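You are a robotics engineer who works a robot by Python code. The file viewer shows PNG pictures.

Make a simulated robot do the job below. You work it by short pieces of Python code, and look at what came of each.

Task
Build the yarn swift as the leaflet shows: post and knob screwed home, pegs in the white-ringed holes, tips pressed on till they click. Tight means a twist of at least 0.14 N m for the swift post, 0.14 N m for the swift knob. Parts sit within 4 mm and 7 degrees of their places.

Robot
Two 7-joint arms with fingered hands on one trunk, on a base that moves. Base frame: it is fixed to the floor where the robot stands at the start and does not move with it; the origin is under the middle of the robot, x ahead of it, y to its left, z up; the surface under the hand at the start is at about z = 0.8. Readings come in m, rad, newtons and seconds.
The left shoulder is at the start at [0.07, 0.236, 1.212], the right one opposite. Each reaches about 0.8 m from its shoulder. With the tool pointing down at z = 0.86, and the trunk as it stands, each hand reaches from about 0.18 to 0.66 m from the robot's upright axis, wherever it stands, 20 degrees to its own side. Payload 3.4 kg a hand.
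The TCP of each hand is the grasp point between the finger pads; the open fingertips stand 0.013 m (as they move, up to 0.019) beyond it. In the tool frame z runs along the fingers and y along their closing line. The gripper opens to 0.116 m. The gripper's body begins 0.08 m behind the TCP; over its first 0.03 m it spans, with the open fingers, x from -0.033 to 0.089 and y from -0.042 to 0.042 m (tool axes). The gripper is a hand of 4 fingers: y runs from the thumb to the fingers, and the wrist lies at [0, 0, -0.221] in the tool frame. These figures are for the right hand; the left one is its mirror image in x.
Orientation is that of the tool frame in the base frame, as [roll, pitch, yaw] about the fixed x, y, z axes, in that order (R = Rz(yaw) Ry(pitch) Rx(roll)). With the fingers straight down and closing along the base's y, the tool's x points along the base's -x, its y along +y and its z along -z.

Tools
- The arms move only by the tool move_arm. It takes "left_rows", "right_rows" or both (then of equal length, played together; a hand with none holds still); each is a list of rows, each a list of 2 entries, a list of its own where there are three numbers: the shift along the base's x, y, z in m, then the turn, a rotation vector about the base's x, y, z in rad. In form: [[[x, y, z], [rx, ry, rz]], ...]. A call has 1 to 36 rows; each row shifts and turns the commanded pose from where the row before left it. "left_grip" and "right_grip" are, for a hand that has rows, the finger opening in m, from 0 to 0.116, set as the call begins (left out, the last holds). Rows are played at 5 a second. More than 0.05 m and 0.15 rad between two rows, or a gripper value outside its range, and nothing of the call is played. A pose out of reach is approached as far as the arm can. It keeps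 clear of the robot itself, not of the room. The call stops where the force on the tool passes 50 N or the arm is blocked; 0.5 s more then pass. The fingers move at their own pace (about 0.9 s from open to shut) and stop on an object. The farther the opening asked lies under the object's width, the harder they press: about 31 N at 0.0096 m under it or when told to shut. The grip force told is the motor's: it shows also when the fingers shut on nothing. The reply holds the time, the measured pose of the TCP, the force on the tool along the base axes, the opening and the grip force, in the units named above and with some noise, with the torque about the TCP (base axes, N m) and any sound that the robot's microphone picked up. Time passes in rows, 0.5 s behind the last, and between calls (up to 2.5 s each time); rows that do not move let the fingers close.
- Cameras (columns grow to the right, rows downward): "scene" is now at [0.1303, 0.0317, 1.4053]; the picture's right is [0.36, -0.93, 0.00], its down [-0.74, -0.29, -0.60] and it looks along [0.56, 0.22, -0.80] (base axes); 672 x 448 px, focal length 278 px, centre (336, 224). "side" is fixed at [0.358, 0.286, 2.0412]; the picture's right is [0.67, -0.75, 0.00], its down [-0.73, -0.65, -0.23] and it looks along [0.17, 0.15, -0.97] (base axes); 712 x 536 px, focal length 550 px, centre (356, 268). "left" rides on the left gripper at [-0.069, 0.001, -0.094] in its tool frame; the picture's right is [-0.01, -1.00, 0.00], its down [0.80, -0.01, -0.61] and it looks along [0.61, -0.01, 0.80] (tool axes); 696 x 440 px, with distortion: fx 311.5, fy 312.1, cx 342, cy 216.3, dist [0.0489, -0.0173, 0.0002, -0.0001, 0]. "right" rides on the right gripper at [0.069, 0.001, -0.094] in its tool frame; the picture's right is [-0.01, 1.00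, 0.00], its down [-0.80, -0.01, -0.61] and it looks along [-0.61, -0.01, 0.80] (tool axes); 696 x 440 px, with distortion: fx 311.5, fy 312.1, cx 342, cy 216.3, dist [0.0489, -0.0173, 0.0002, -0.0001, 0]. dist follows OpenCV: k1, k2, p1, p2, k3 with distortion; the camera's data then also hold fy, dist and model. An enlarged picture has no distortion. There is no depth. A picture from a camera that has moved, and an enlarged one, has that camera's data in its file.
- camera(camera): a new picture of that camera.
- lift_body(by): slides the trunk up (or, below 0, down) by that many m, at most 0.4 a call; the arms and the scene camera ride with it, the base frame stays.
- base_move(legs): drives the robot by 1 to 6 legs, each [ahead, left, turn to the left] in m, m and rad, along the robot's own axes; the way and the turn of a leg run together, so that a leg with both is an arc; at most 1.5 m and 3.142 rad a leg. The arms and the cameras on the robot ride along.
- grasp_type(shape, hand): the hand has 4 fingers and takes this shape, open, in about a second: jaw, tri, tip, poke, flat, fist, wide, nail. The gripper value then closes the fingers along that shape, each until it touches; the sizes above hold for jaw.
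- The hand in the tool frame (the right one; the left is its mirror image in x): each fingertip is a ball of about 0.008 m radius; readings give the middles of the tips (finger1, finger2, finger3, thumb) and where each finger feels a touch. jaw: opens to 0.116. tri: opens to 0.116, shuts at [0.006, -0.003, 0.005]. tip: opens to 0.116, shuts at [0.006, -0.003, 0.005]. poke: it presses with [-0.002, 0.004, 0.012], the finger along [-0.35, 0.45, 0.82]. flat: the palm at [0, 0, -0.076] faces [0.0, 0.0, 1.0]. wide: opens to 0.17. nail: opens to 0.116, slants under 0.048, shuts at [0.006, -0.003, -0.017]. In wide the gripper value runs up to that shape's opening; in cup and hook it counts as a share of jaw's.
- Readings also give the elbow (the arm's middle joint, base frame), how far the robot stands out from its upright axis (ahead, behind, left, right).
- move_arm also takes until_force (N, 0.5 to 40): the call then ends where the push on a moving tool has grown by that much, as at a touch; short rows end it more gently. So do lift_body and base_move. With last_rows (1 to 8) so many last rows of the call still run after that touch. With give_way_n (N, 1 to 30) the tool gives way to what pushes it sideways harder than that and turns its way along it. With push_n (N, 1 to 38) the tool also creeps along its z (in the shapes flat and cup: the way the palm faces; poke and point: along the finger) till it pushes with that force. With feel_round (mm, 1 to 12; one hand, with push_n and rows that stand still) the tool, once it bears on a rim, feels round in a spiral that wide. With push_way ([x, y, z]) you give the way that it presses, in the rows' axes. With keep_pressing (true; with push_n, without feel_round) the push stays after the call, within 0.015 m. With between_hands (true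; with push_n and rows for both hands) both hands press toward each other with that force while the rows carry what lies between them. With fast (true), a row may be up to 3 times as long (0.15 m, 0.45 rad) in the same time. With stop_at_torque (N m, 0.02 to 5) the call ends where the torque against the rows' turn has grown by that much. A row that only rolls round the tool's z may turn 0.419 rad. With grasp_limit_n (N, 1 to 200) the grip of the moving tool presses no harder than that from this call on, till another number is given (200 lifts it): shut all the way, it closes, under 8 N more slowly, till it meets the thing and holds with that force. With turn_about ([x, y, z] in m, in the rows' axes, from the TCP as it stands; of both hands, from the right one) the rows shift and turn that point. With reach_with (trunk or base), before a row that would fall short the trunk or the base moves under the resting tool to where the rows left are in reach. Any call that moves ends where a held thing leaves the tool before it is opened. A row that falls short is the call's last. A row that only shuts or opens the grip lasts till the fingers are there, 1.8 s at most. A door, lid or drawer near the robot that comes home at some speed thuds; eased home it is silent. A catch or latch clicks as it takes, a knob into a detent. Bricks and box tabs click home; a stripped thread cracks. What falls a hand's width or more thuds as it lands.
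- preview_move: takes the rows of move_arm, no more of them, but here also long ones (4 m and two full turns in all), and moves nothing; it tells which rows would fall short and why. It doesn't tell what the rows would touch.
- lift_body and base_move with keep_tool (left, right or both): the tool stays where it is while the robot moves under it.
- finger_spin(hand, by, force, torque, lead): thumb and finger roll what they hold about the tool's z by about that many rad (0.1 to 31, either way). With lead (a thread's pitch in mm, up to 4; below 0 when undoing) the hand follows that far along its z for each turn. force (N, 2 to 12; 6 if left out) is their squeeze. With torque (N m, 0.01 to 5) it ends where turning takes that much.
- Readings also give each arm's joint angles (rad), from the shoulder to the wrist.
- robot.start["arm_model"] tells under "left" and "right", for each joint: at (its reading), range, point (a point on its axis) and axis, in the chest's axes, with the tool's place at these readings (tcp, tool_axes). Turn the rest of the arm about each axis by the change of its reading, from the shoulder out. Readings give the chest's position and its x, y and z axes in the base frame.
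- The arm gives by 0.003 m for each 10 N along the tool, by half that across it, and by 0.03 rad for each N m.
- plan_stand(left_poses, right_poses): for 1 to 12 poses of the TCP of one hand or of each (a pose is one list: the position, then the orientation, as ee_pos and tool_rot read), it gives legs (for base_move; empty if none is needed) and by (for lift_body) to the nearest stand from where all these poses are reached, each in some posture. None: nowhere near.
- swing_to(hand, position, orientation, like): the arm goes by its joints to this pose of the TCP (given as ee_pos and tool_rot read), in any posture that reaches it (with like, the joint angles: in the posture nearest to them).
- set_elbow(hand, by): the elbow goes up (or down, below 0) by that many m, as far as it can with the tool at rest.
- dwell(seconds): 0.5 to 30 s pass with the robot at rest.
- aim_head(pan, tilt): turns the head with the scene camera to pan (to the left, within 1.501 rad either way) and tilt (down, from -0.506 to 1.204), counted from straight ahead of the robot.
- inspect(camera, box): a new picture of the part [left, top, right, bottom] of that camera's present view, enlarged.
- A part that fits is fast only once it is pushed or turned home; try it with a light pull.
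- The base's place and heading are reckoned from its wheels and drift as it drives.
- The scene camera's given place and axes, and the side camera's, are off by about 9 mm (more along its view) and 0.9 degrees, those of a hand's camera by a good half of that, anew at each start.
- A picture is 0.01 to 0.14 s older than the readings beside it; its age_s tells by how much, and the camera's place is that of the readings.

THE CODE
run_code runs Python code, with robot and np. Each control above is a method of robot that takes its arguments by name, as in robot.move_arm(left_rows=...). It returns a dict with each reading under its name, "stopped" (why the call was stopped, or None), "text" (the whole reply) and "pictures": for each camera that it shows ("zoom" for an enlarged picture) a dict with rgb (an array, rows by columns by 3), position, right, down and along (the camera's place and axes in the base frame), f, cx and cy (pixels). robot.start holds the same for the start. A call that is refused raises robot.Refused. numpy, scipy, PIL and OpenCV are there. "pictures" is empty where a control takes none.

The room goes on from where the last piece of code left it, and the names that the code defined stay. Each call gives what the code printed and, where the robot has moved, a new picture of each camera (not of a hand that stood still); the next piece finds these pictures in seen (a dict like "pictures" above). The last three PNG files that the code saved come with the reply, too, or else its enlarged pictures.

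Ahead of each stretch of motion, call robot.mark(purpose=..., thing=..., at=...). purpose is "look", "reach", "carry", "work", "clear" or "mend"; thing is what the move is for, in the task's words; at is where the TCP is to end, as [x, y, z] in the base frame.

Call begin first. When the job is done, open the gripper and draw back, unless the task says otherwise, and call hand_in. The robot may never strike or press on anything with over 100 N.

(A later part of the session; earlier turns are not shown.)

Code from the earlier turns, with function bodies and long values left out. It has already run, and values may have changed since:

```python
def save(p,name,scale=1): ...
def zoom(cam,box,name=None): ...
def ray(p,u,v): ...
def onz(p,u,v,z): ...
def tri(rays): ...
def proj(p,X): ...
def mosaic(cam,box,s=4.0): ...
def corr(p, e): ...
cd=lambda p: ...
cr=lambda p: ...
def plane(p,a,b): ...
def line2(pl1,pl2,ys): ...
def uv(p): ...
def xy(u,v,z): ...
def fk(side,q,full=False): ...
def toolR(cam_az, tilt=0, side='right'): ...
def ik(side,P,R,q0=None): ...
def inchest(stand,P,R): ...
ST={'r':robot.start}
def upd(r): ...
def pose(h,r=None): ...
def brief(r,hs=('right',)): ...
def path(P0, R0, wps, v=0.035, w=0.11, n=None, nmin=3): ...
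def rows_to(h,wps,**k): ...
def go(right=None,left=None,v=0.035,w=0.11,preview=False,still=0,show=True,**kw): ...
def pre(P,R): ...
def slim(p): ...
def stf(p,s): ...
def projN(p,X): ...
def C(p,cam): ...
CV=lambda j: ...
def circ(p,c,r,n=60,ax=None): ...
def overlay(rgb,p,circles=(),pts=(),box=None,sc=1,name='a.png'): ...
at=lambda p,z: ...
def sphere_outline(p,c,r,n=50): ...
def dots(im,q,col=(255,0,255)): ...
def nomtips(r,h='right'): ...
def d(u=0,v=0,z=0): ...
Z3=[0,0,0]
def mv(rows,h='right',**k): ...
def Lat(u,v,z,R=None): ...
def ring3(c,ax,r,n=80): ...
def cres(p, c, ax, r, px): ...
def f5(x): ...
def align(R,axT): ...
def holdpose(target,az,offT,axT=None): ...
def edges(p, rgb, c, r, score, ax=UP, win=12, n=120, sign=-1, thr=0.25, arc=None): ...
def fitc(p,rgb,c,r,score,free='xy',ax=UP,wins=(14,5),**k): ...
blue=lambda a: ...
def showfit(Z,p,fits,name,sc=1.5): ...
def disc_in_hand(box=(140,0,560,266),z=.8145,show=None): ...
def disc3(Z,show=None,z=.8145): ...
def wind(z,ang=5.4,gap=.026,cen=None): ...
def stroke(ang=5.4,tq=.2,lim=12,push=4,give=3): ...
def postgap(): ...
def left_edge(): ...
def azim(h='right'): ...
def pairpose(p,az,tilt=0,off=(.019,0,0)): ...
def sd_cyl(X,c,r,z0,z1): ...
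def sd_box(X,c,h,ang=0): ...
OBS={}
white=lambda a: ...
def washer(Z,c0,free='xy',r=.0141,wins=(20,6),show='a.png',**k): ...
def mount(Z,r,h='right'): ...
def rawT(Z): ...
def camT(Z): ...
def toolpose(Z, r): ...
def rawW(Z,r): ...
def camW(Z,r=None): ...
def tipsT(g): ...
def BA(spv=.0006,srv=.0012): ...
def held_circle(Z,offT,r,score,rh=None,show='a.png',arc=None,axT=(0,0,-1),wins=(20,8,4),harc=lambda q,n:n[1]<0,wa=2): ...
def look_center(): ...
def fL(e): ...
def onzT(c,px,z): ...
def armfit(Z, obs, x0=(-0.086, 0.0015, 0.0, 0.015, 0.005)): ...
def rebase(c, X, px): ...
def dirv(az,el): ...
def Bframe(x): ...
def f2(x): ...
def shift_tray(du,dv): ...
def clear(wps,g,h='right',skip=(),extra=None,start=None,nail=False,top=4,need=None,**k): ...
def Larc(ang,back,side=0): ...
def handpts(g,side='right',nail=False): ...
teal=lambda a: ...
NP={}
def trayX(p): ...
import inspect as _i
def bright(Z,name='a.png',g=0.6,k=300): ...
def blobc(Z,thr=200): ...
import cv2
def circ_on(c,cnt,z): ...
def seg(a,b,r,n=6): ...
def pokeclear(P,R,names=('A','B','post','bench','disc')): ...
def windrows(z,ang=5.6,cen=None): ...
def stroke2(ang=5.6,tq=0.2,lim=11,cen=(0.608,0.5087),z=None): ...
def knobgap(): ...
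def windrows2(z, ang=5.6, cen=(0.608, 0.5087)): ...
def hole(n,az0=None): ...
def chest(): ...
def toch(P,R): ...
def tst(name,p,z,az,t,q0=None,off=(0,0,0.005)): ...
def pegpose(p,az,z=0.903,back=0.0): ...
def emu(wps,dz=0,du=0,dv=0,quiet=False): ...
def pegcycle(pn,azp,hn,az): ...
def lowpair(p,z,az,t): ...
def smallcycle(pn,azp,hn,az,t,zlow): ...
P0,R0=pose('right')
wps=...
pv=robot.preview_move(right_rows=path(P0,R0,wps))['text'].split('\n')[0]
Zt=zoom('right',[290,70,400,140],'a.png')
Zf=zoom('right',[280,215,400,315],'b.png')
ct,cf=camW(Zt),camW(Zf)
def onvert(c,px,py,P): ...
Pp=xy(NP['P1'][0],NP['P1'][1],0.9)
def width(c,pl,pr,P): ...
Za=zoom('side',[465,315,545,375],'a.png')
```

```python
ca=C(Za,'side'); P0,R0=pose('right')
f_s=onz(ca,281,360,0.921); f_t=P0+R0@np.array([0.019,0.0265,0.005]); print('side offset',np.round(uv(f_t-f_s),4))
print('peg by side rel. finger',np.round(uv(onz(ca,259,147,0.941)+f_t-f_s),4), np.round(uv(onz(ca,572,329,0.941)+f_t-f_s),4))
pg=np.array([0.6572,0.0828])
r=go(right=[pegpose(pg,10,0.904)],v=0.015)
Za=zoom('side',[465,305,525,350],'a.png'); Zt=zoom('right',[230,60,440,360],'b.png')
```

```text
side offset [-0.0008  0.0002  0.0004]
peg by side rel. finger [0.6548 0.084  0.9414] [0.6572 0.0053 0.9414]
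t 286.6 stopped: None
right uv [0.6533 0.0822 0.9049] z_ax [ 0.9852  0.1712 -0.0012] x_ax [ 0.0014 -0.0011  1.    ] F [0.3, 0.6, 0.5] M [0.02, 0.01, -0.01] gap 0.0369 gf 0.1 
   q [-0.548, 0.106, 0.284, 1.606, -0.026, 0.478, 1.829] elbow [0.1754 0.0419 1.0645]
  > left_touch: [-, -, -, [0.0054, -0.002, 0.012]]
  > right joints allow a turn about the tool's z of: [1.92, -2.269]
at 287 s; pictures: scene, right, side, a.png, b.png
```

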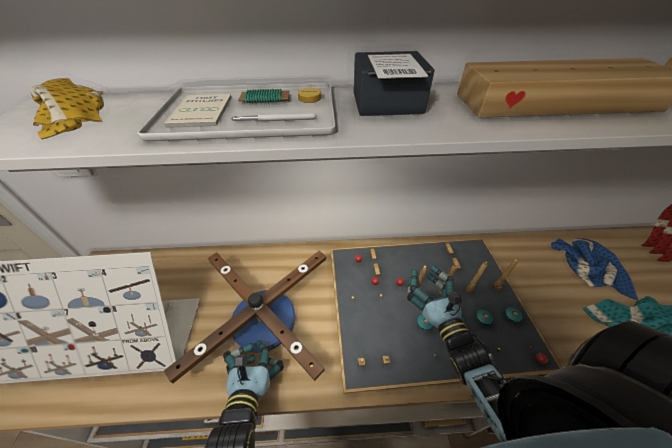

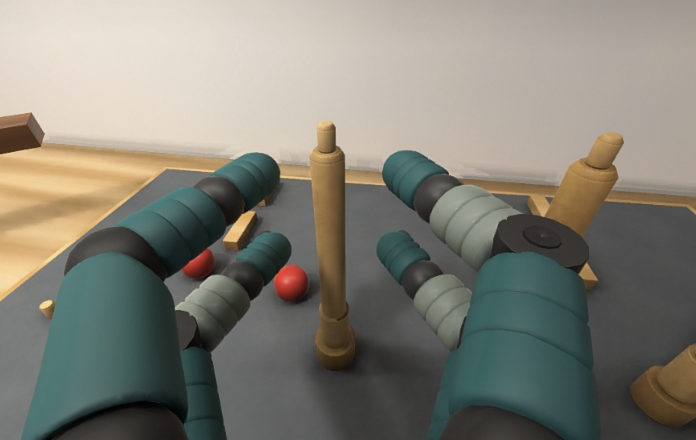

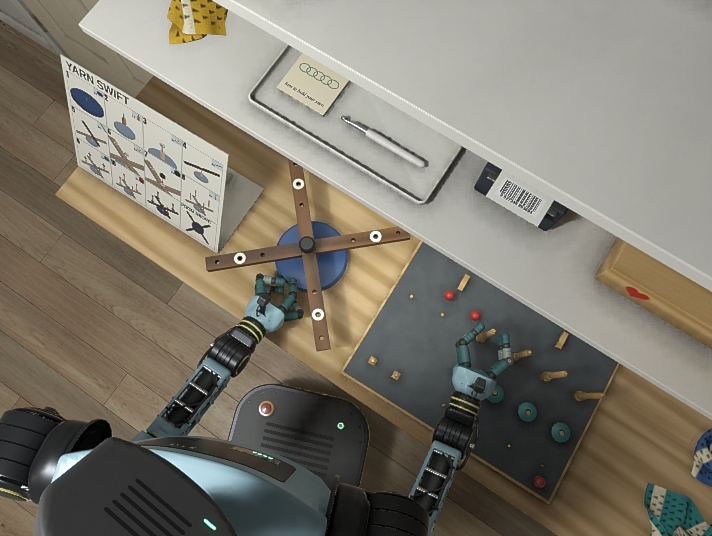

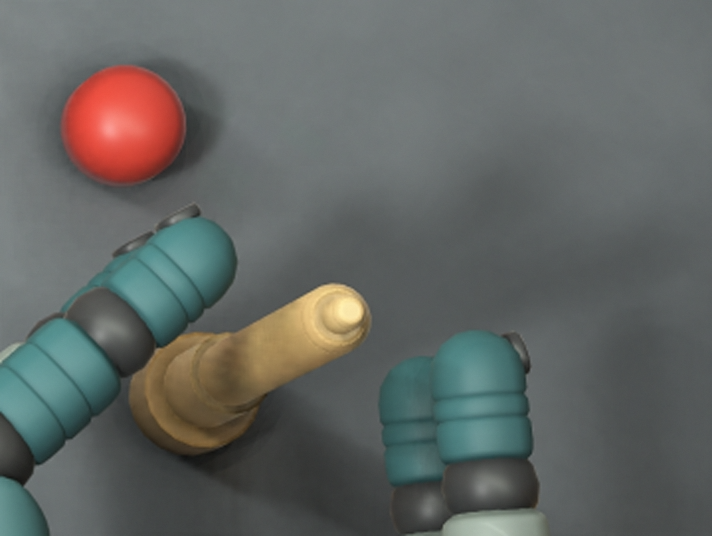

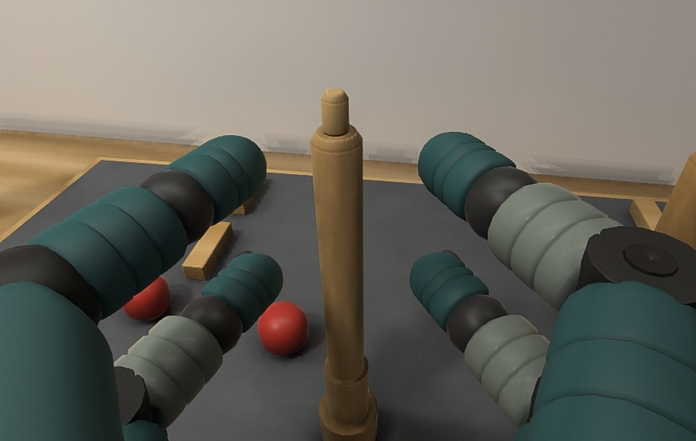

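```python
P0,R0=pose('right')
sh=R0@np.array([0,-0.0014,-0.001])
print(np.round(uv(sh),4))
r=mv([[sh.tolist(),Z3],[Z3,Z3],[Z3,Z3],[Z3,Z3]],right_grip=0,grasp_limit_n=20)
print(r['right_fingertips'])
Zt=zoom('right',[230,80,440,390],'b.png')
```

```text
[-0.0012  0.0012  0.    ]
t 288.1 stopped: None
right uv [0.6521 0.0835 0.9051] z_ax [ 0.9856  0.1692 -0.0014] x_ax [ 0.0018 -0.0022  1.    ] F [-0.4, 1.2, 0.0] M [0.02, 0.0, 0.01] gap 0.0086 gf 20.0 
   q [-0.55, 0.103, 0.283, 1.607, -0.026, 0.478, 1.827] elbow [0.1767 0.0417 1.0646]
  > left_mean force: [0.24, 1.0, 12.13]
  > left_touch: [-, -, -, [0.0064, -0.0036, 0.0131]]
  > right_mean force: [-0.03, 0.01, -0.24]
  > right_touch: [[0.0187, 0.0056, 0.0053], [-0.019, 0.0053, 0.004], [-0.0183, -0.0062, 0.0046], [0.018, -0.0066, 0.0048]]
  > right joints allow a turn about the tool's z of: [1.92, -2.269]
[[0.0189, 0.0105, 0.0054], [-0.0187, 0.0118, 0.0048], [-0.0197, -0.0118, 0.0047], [0.018, -0.0124, 0.0039]]
at 288 s; pictures: scene, right, side, b.png
```

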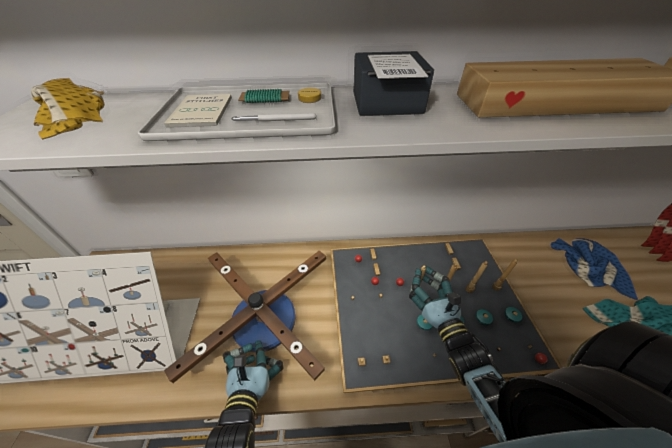

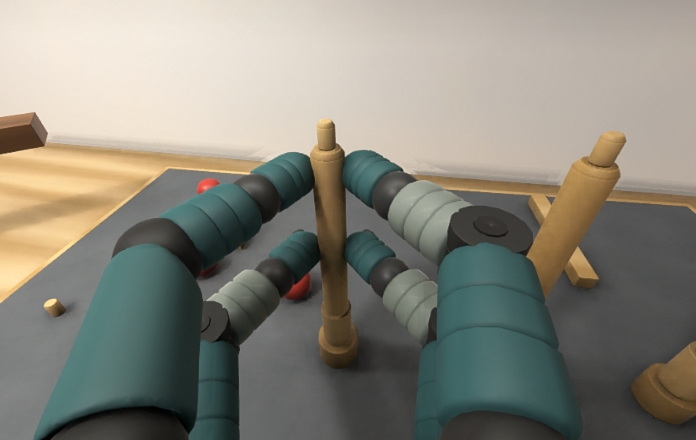

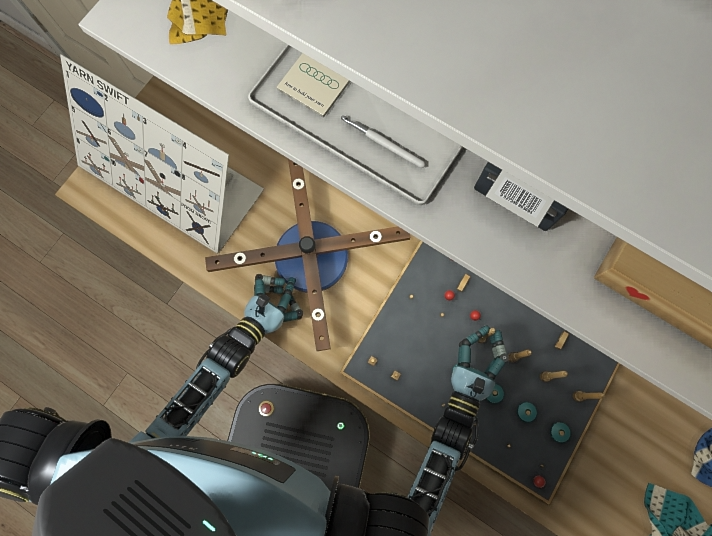

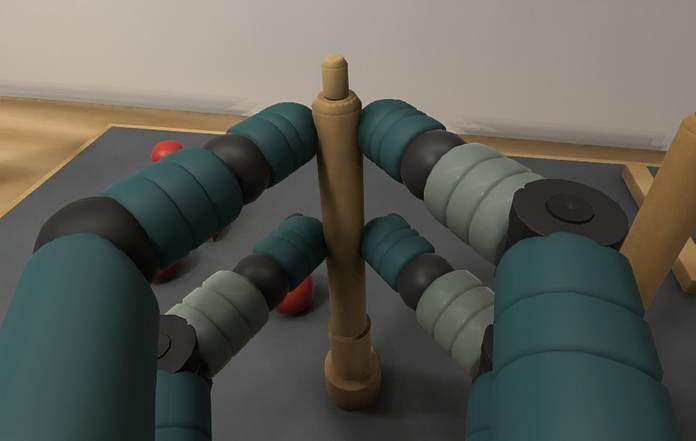

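```python
hp=handpts(0.01); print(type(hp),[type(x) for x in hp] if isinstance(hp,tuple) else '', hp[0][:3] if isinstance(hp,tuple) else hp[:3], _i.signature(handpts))
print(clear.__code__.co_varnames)
PEGX=np.array([[x,0,0.005,0.0075] for x in np.linspace(-0.093,0.035,14)])
OBS.pop('P1')
P0,R0=pose('right'); h=hole('FL')
wps=[(at(P0,0.935),R0),pegpose((0.665,0.22),22,0.995),pegpose((0.70,0.45),38,1.012),pegpose(h,48,1.003)]
clear(wps[1:],0.01,extra=PEGX,start=wps[0])
print(robot.preview_move(right_rows=path(P0,R0,wps))['text'].split('\n')[0])
```

```text
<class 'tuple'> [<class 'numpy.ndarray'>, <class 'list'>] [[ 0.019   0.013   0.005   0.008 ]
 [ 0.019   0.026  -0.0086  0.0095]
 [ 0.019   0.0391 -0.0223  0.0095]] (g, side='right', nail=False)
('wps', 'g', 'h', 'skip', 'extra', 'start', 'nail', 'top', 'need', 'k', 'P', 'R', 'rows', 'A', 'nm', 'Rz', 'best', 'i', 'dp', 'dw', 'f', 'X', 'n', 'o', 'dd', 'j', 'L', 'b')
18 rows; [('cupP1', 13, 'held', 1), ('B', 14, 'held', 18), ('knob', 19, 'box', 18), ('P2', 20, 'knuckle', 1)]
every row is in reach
at 288 s; pictures: scene, side
```

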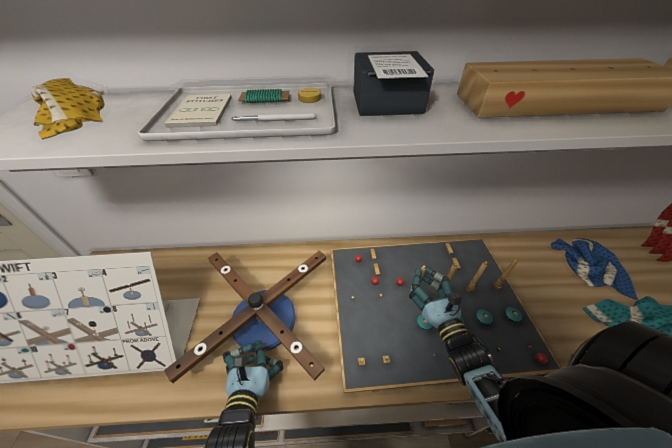

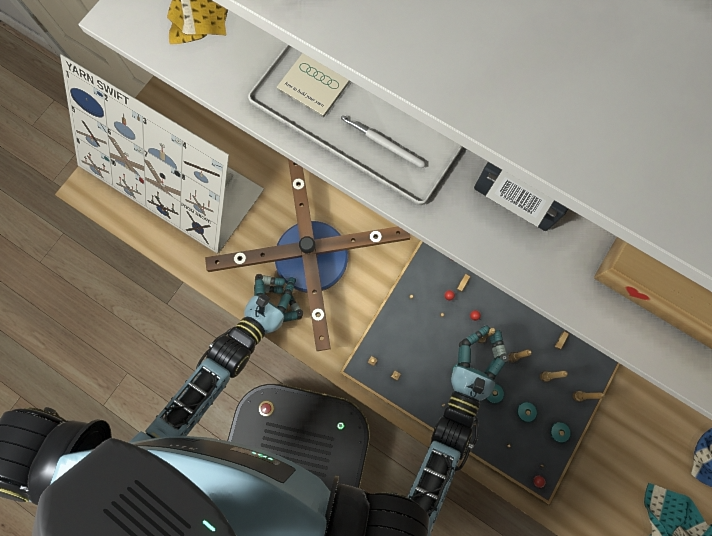

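```python
A_,nm=handpts(0.01)
for n in sorted(set(nm)):
    X=A_[[i for i,k in enumerate(nm) if k==n]]; print(n,len(X),np.round(X.min(0),3),np.round(X.max(0),3))
for az in (15,22,48,62,70):
    print(az,end=' ')
    try: clear([pegpose(h,az,0.969)],0.036,start=pegpose(h,az,1.003))
    except Exception as e: pass
    print('    ',emu([(at(P0,0.935),R0),pegpose((0.665,0.22),22,0.995),pegpose(h,az,1.003),pegpose(h,az,0.969)]))
    tst('FL',h,0.97,az,90,q0=np.array(ST['r']['right_joint angles']))
```

```text
body 45 [-0.023 -0.032 -0.115  0.011] [ 0.023  0.032 -0.088  0.011]
box 6 [-0.05   0.    -0.13   0.014] [-0.04   0.    -0.105  0.014]
cam 4 [ 0.04   0.    -0.12   0.008] [ 0.075  0.    -0.1    0.019]
finger 16 [-0.019 -0.043 -0.065  0.01 ] [ 0.019  0.043 -0.009  0.011]
housing 1 [ 0.     0.    -0.221  0.046] [ 0.     0.    -0.221  0.046]
knuckle 4 [-0.019 -0.05  -0.034  0.012] [ 0.019  0.05  -0.034  0.012]
tip 4 [-0.019 -0.013  0.005  0.008] [0.019 0.013 0.005 0.008]
wrist 3 [ 0.     0.    -0.18   0.034] [ 0.     0.    -0.14   0.034]
15 3 rows; [('Lcam', -20, 'housing', 3), ('Lhand', 8, 'housing', 3), ('A', 20, 'box', 3), ('knob', 23, 'body', 3)]
     right hand would fall short: row 4, 5 (row 4: the arm would meet the robot's body; short by 0.025 m and 0.0 rad; the last pose is in reach with the trunk moved by -0.2 m;
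FL 15 90 err 0.0191 [ 0.83 -0.38 -1.57  0.37  2.28  1.03  0.59] elbow [0.393 0.296 1.147] wrist [0.497 0.532 0.984]
22 3 rows; [('Lcam', -32, 'housing', 3), ('Lhand', 8, 'housing', 3), ('knob', 17, 'body', 3), ('A', 18, 'box', 3)]
     right hand would fall short: row 5 (row 5: the arm would meet the robot's body; short by 0.032 m and 0.0 rad; the last pose is in reach with the trunk moved by -0.1 m; wi
FL 22 90 err 0.0058 [ 0.8  -0.38 -1.48  0.31  2.06  0.92  0.69] elbow [0.391 0.295 1.145] wrist [0.507 0.52  0.975]
48 3 rows; [('knob', -12, 'box', 3), ('pin', 7, 'box', 3), ('Lhand', 14, 'housing', 3), ('B', 17, 'box', 3)]
     every row is in reach
FL 48 90 err 0.0001 [ 0.46 -0.27 -0.34  0.74 -0.21  0.31  1.69] elbow [0.373 0.239 1.089] wrist [0.567 0.442 0.97 ]
62 3 rows; [('knob', 17, 'body', 3), ('A', 17, 'box', 3), ('B', 23, 'box', 3), ('pin', 35, 'body', 3)]
     every row is in reach
FL 62 90 err 0.0001 [ 0.65 -0.06 -0.77  0.62 -0.1   0.44  2.06] elbow [0.427 0.211 1.108] wrist [0.612 0.41  0.97 ]
70 3 rows; [('A', 20, 'box', 3), ('knob', 23, 'body', 3), ('B', 33, 'box', 3), ('pin', 42, 'body', 3)]
     every row is in reach
FL 70 90 err 0.0002 [ 0.81 -0.1  -0.95  0.33 -0.09  0.66  2.23] elbow [0.447 0.232 1.138] wrist [0.641 0.398 0.97 ]
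at 288 s; pictures: scene, side
```

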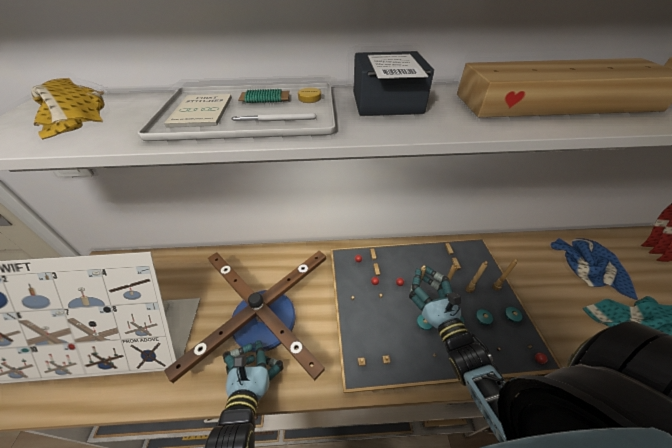

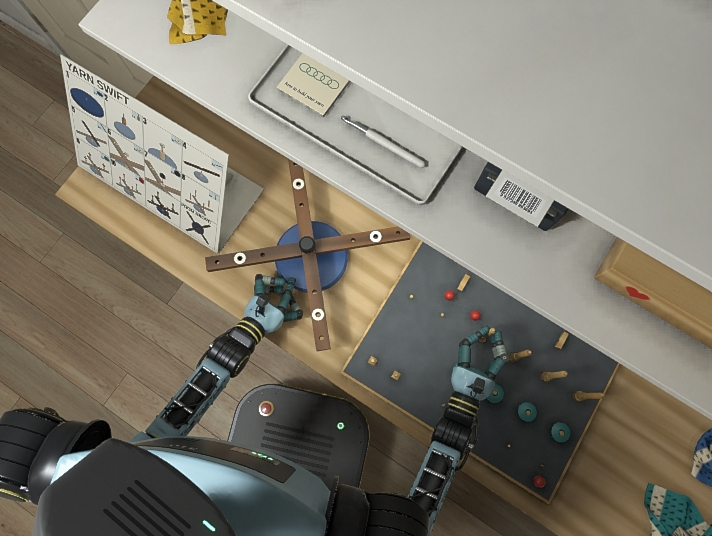

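```python
wps=[(at(P0,0.935),R0),pegpose((0.665,0.22),25,0.995),pegpose((0.70,0.45),48,1.012),pegpose(h,63,1.002)]
clear(wps[1:],0.01,extra=PEGX,start=wps[0])
pv=robot.preview_move(right_rows=path(P0,R0,wps))['text'].split('\n')[0]; print(pv); assert 'every row' in pv
robot.mark(purpose='carry',thing='first peg',at=pegpose(h,63,0.97)[0].tolist())
r=go(right=wps)
Zf=zoom('right',[265,290,410,420],'a.png')
Za=zoom('side',[265,150,335,210],'b.png')
Zb=zoom('scene',[195,215,275,290],'c.png')
```

```text
18 rows; [('B', 13, 'held', 18), ('cupP1', 13, 'held', 1), ('P2', 20, 'knuckle', 1), ('A', 22, 'held', 11)]
every row is in reach
t 293.5 stopped: None
right uv [0.7162 0.6043 1.0021] z_ax [ 0.4457  0.8952 -0.0018] x_ax [-0.0022  0.0031  1.    ] F [0.1, 0.3, 0.8] M [0.0, -0.02, -0.02] gap 0.0107 gf 20.5 
   q [0.63, 0.073, -0.871, 0.894, -0.033, 0.288, 2.11] elbow [0.4373 0.1812 1.1   ]
  > left_touch: [-, -, -, [0.0074, -0.0019, 0.0125]]
  > right_touch: [[0.0181, 0.0044, 0.004], [-0.0186, 0.0046, 0.0032], [-0.0177, -0.007, 0.0045], [0.0172, -0.0075, 0.0032]]
  > right joints allow a turn about the tool's z of: [1.396, -4.363]
at 293 s; pictures: scene, right, side, a.png, b.png, c.png
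```

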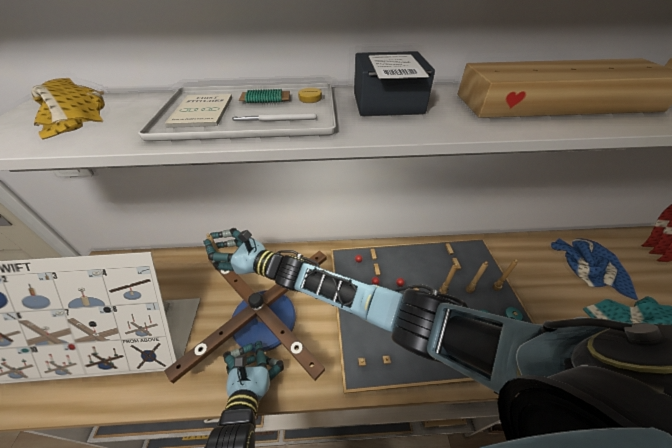

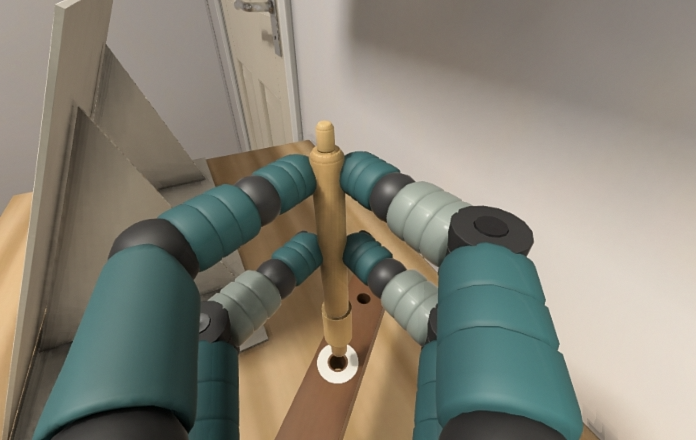

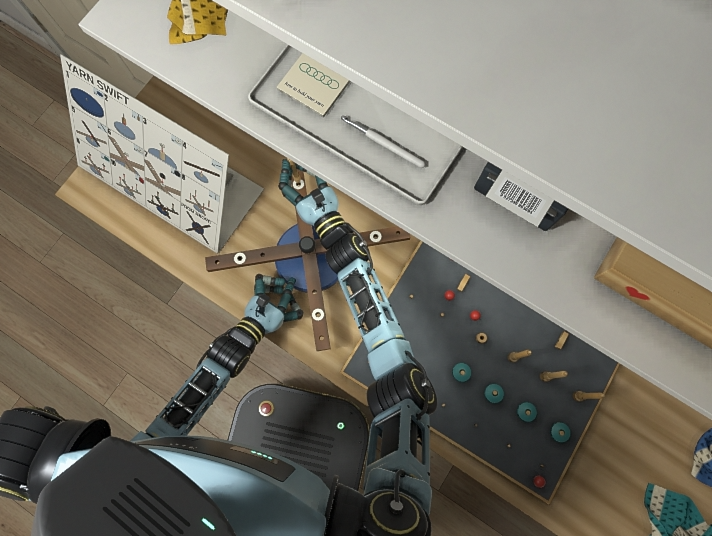

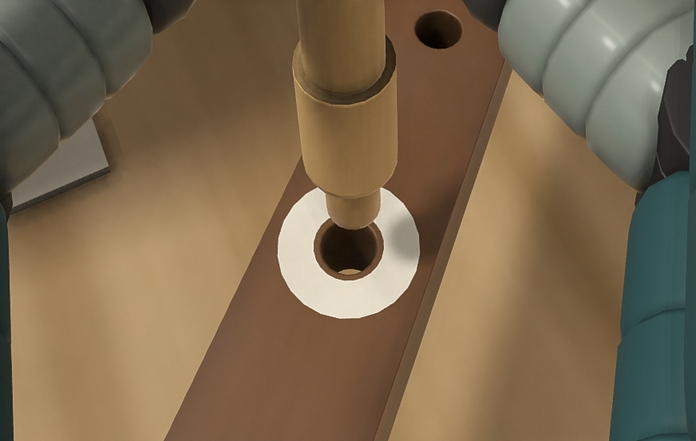

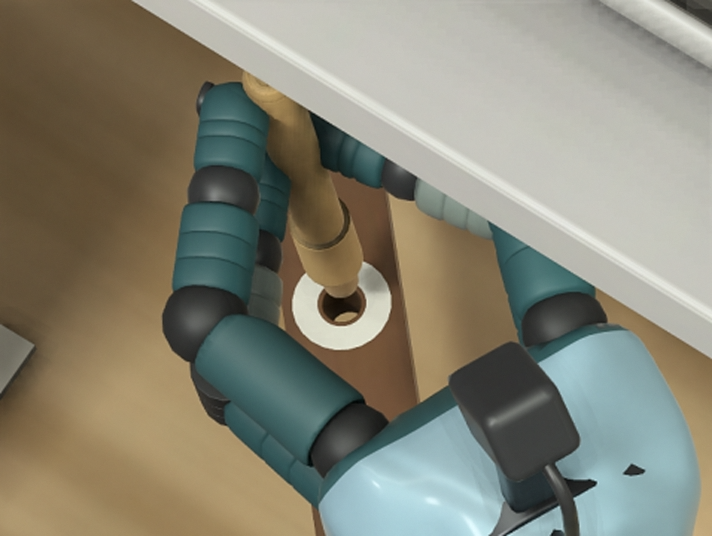

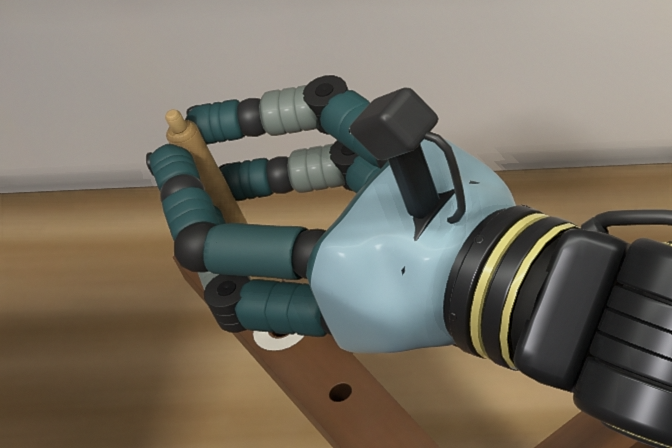

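```python
def onx(cT,px,py,x):
    o,dv=ray(cT,px,py); return o+dv*(x-o[0])/dv[0]
def ringfit(Z,c,z,thr=175):
    g=(Z['rgb'].min(2)>thr)
    n,lab,st,cen=cv2.connectedComponentsWithStats(g.astype(np.uint8)); k=1+np.argmax(st[1:,4])
    cnt=max(cv2.findContours((lab==k).astype(np.uint8),cv2.RETR_EXTERNAL,cv2.CHAIN_APPROX_NONE)[0],key=len)[:,0,:]
    hull=cv2.convexHull(cnt)[:,0,:].astype(float)
    X=np.array([onz(c,p[0],p[1],z) for p in hull])[:,:2]
    from scipy.optimize import least_squares as ls
    s=ls(lambda a:np.linalg.norm(X-a[:2],axis=1)-a[2],np.r_[X.mean(0),0.012],loss='cauchy',f_scale=0.0002).x
    return np.r_[s[:2],z],s[2]
c=camW(Zf); cT=camT(Zf); P0,R0=pose('right')
for z in (0.887,0.890,0.893):
    H,rr_=ringfit(Zf,c,z); print(z,np.round(uv(H),4),round(rr_,5))
for nm,p,x in (('collar top',(344.5,66),-0.0573),('collar bot',(350,156),-0.0823),('tenon',(353,207),-0.096)):
    T=onx(cT,*p,x); print(nm,np.round(T,4),np.round(uv(P0+R0@T),4))
print('collar w',np.linalg.norm(onx(cT,293,66,-0.0573)-onx(cT,397,66,-0.0573)),'tenon w',np.linalg.norm(onx(cT,326,200,-0.094)-onx(cT,381,200,-0.094)))
print('hole w',np.linalg.norm(onz(c,321,248,0.889)-onz(c,378,248,0.889)))
Zt=zoom('right',[290,105,370,185],'a.png'); cT2=camT(Zt)
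Zf2=zoom('right',[305,320,375,390],'b.png')
```

```text
0.887 [0.7191 0.6115 0.887 ] 0.01264
0.89 [0.7185 0.61   0.89  ] 0.01244
0.893 [0.7179 0.6086 0.893 ] 0.01224
collar top [-0.0573  0.0004  0.0041] [0.7185 0.6077 0.9448]
collar bot [-0.0823  0.0008  0.0054] [0.7195 0.6086 0.9198]
tenon [-0.096   0.001   0.0046] [0.7194 0.6077 0.9061]
collar w 0.014965431537198374 tenon w 0.009067605156210237
hole w 0.010069881984655341
at 293 s; pictures: a.png, b.png
```

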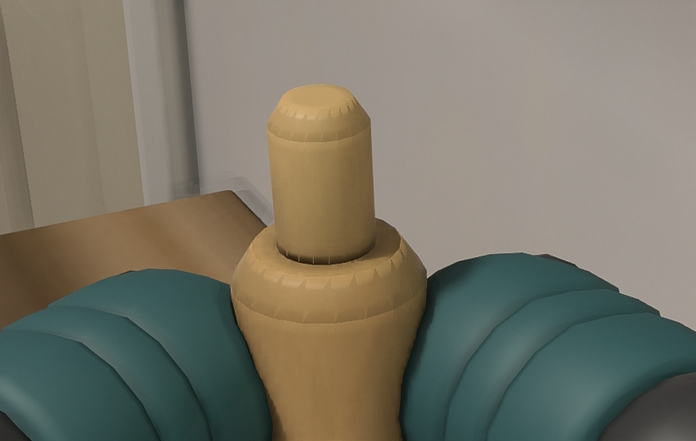

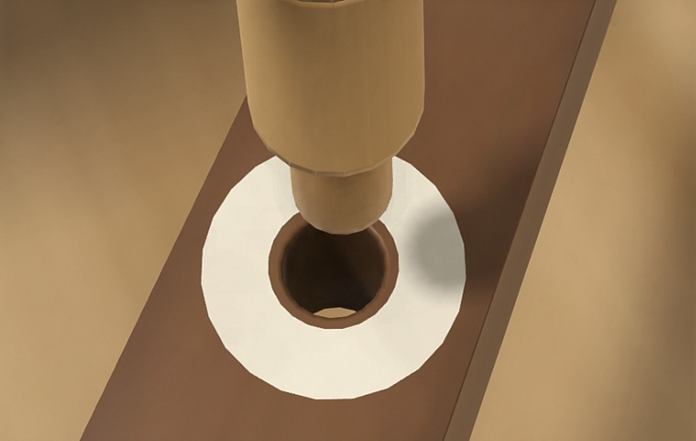

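```python
print('top',np.round(onx(cT2,316,97,0.0373),4),np.round(onx(cT2,327,247,0.028),4))
r=mv([[d(-0.0003,0.0011,-0.004),Z3],[d(-0.0004,0.0011,-0.006),Z3],[d(0,0.0002,-0.004),Z3]])
Zf2=zoom('right',[305,320,375,390],'a.png')
Za=zoom('side',[280,165,320,200],'b.png')
```

```text
top [ 0.0373 -0.0016  0.005 ] [ 0.028  -0.0013  0.005 ]
t 294.8 stopped: None
right uv [0.7148 0.6074 0.9865] z_ax [ 0.4457  0.8952 -0.0015] x_ax [-0.0034  0.0034  1.    ] F [1.0, -0.4, -0.1] M [0.01, -0.01, 0.01] gap 0.0107 gf 20.2 
   q [0.637, 0.028, -0.857, 0.796, -0.033, 0.347, 2.082] elbow [0.4348 0.1904 1.1017]
  > left_touch: [-, -, -, [0.0059, -0.0027, 0.0129]]
  > right_touch: [[0.018, 0.0056, 0.0037], [-0.0189, 0.0053, 0.0038], [-0.0182, -0.0061, 0.0037], [0.0174, -0.0076, 0.0029]]
  > right joints allow a turn about the tool's z of: [1.396, -4.189]
at 295 s; pictures: scene, right, side, a.png, b.png
```

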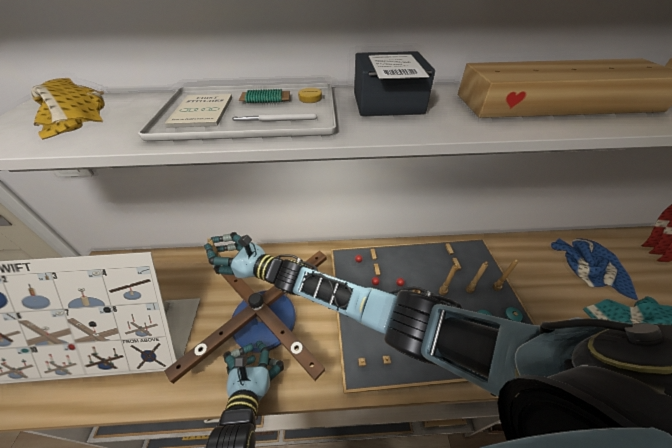

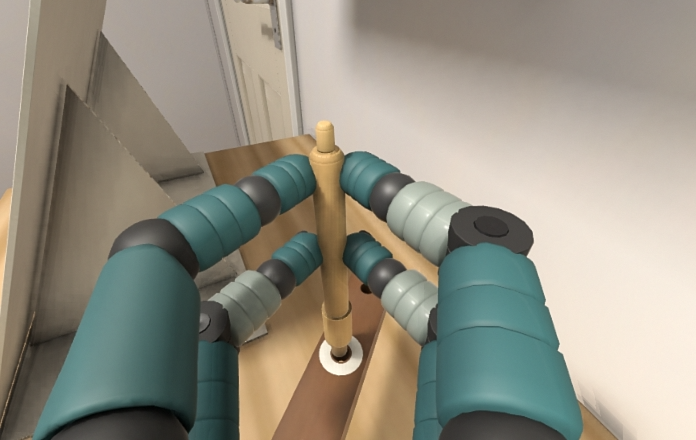

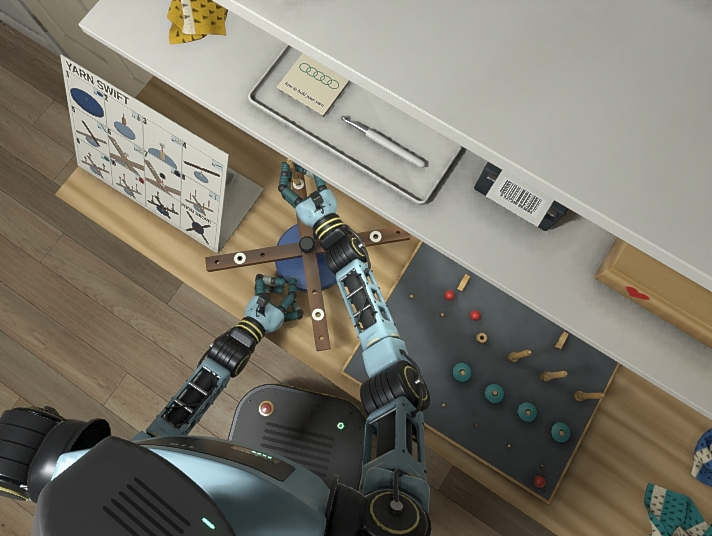

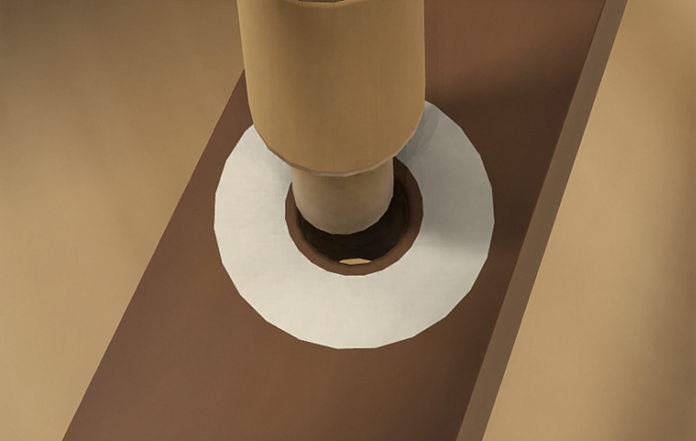

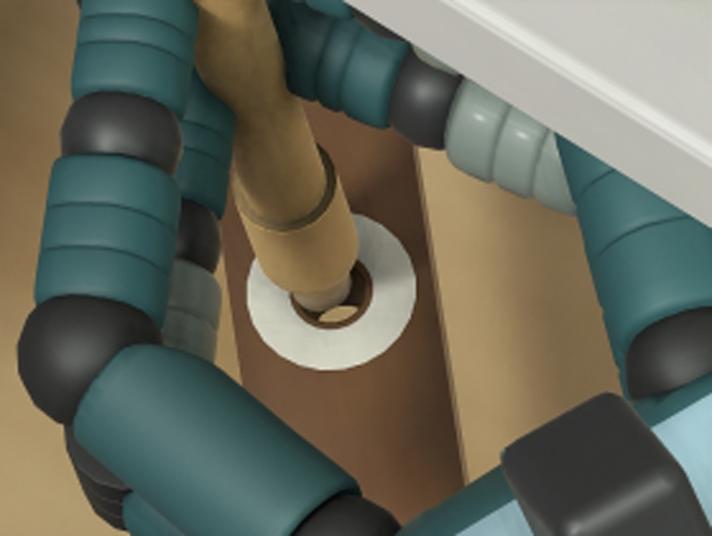

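```python
P0,R0=pose('right')
sh=R0@np.array([0,0.001,-0.001])
robot.mark(purpose='work',thing='first peg',at=at(P0,0.97).tolist())
r=mv([[sh.tolist(),Z3]]+[[[0,0,-0.003],Z3]]*7,until_force=4)
print(r['left_wrist_force'])
Zf2=zoom('right',[305,310,375,380],'a.png')
Za=zoom('side',[280,165,320,200],'b.png')
```

```text
t 297.2 stopped: None
right uv [0.7161 0.605  0.9662] z_ax [ 0.4484  0.8938 -0.0013] x_ax [-0.0026  0.0028  1.    ] F [-0.6, -0.1, 0.6] M [0.02, 0.02, -0.03] gap 0.0107 gf 20.4 
   q [0.661, -0.031, -0.845, 0.632, -0.031, 0.45, 2.054] elbow [0.4317 0.207  1.1079]
  > left_touch: [-, -, -, [0.0055, -0.0015, 0.012]]
  > right_touch: [[0.0178, 0.0051, 0.0036], [-0.0197, 0.0043, 0.0038], [-0.0178, -0.0059, 0.004], [0.0189, -0.0065, 0.004]]
  > right joints allow a turn about the tool's z of: [1.222, -4.887]
[0.4, 0.2, 9.6]
at 297 s; pictures: scene, right, side, a.png, b.png
```

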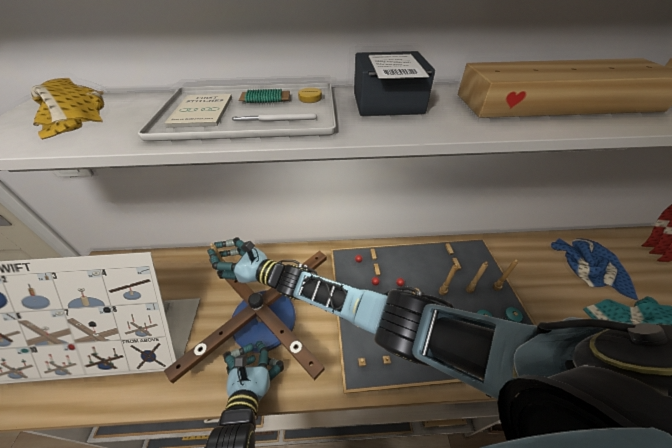

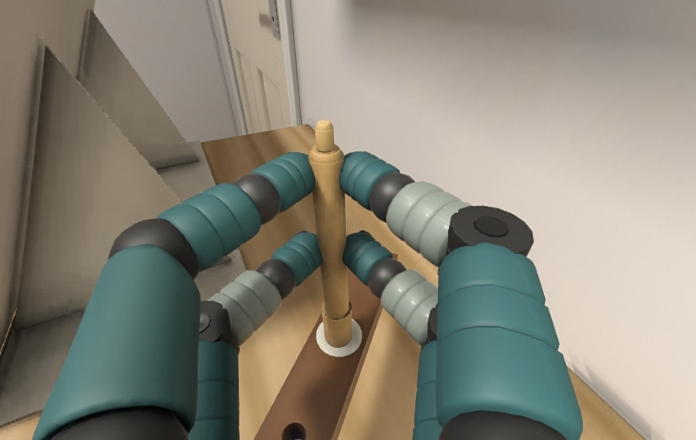

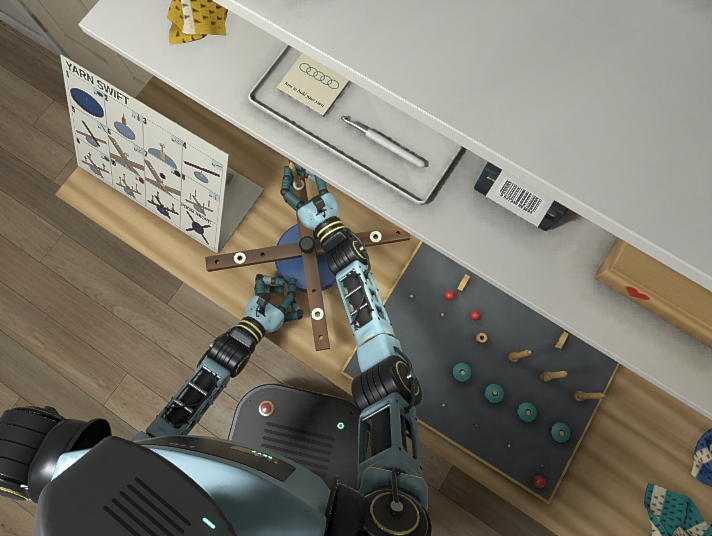

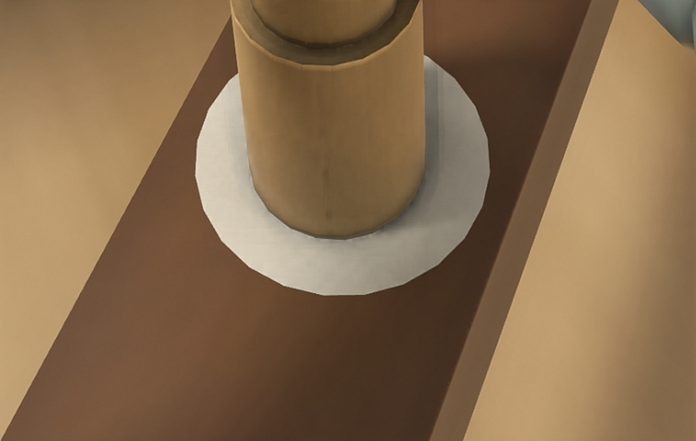

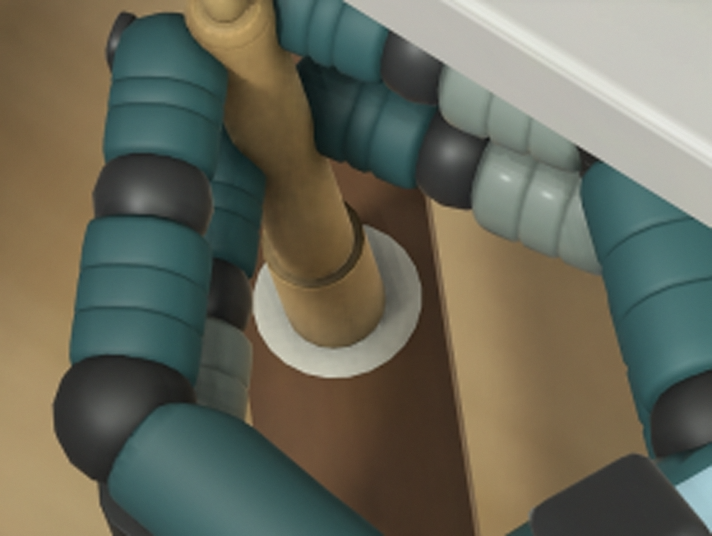

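```python
r=mv([[Z3,Z3]]*6,push_n=8,push_way=[0,0,-1])
print(r['left_wrist_force'],uv(pose('left')[0]))
Zf2=zoom('right',[305,310,375,380],'a.png')
Zb=zoom('scene',[195,255,325,385],'b.png')
```

```text
t 298.5 stopped: None
right uv [0.7162 0.6072 0.9591] z_ax [ 0.4475  0.8943 -0.0013] x_ax [-0.0005  0.0017  1.    ] F [0.6, 1.7, 6.7] M [-0.12, 0.08, -0.02] gap 0.0106 gf 19.4 
   q [0.686, -0.068, -0.841, 0.536, -0.03, 0.501, 2.047] elbow [0.4353 0.2207 1.1142]
  > left_mean force: [0.04, -1.49, 9.72]
  > left_touch: [-, -, -, [0.0061, -0.0021, 0.0125]]
  > right_mean force: [0.97, 0.85, 2.73]
  > right_touch: [[0.0182, 0.0049, 0.0039], [-0.0185, 0.0051, 0.004], [-0.0179, -0.0062, 0.003], [0.0187, -0.0075, 0.0035]]
  > right joints allow a turn about the tool's z of: [1.047, -5.236]
[-0.2, -1.7, 9.7] [0.5274 0.5059 0.834 ]
at 299 s; pictures: scene, right, side, a.png, b.png
```

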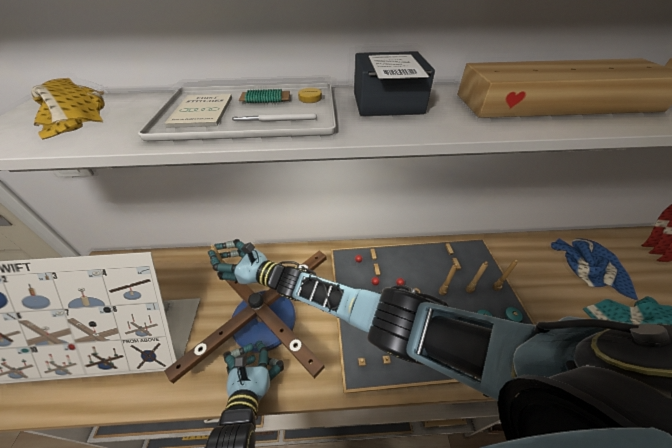

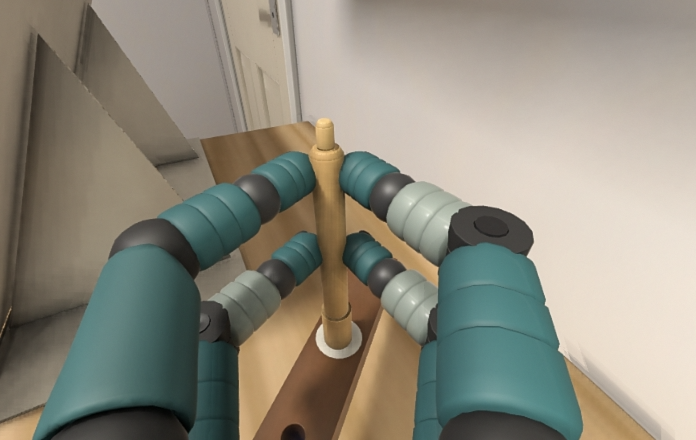

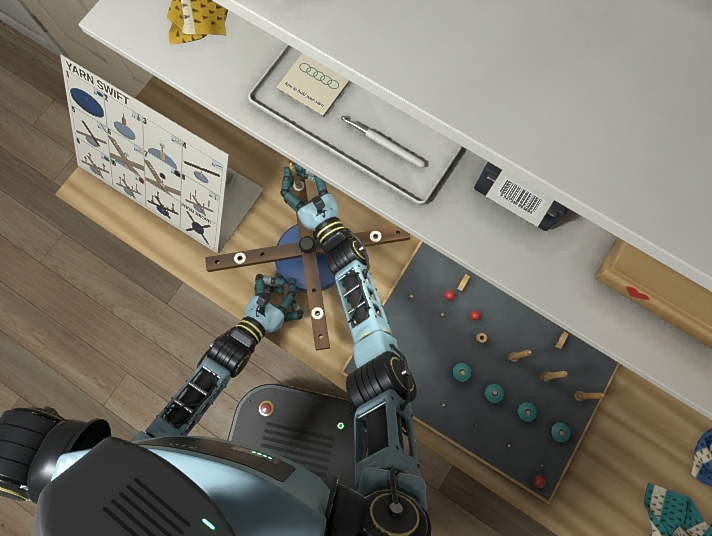

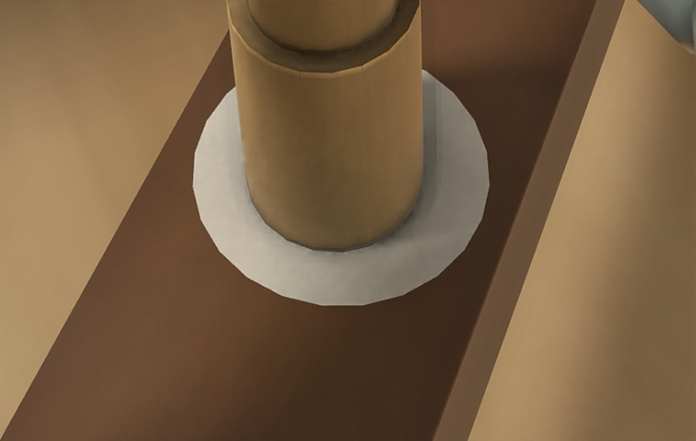

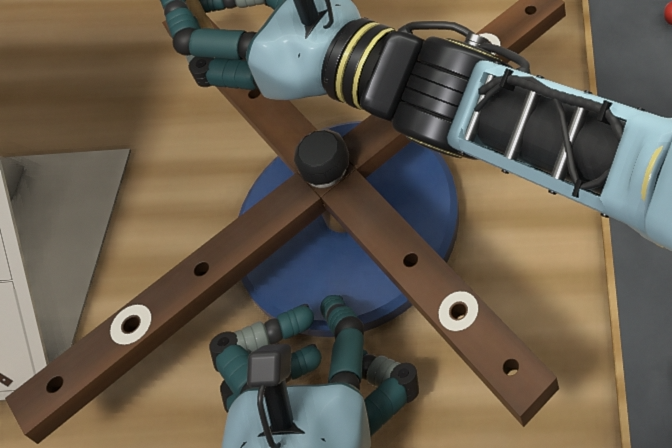

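```python
r=mv([[[0,0,0.004],Z3]]*4+[[Z3,Z3]]*2,until_force=12)
Zf2=zoom('right',[305,310,375,380],'a.png')
Za=zoom('side',[280,165,320,200],'b.png')
```

```text
t 299.9 stopped: None
right uv [0.7149 0.6052 0.9725] z_ax [ 0.4484  0.8938 -0.0019] x_ax [-0.0009  0.0026  1.    ] F [0.4, -0.3, 0.2] M [-0.01, -0.02, 0.0] gap 0.0106 gf 20.1 
   q [0.648, -0.007, -0.852, 0.696, -0.03, 0.41, 2.061] elbow [0.4348 0.2002 1.1025]
  > left_mean force: [-0.18, -1.83, 9.32]
  > left_touch: [-, -, -, [0.0064, -0.0025, 0.0115]]
  > right_mean force: [0.36, 0.62, -0.29]
  > right_touch: [[0.0181, 0.0049, 0.0039], [-0.0183, 0.0054, 0.0039], [-0.018, -0.0057, 0.0033], [0.0196, -0.0065, 0.004]]
  > right joints allow a turn about the tool's z of: [1.222, -4.538]
at 300 s; pictures: scene, right, side, a.png, b.png
```

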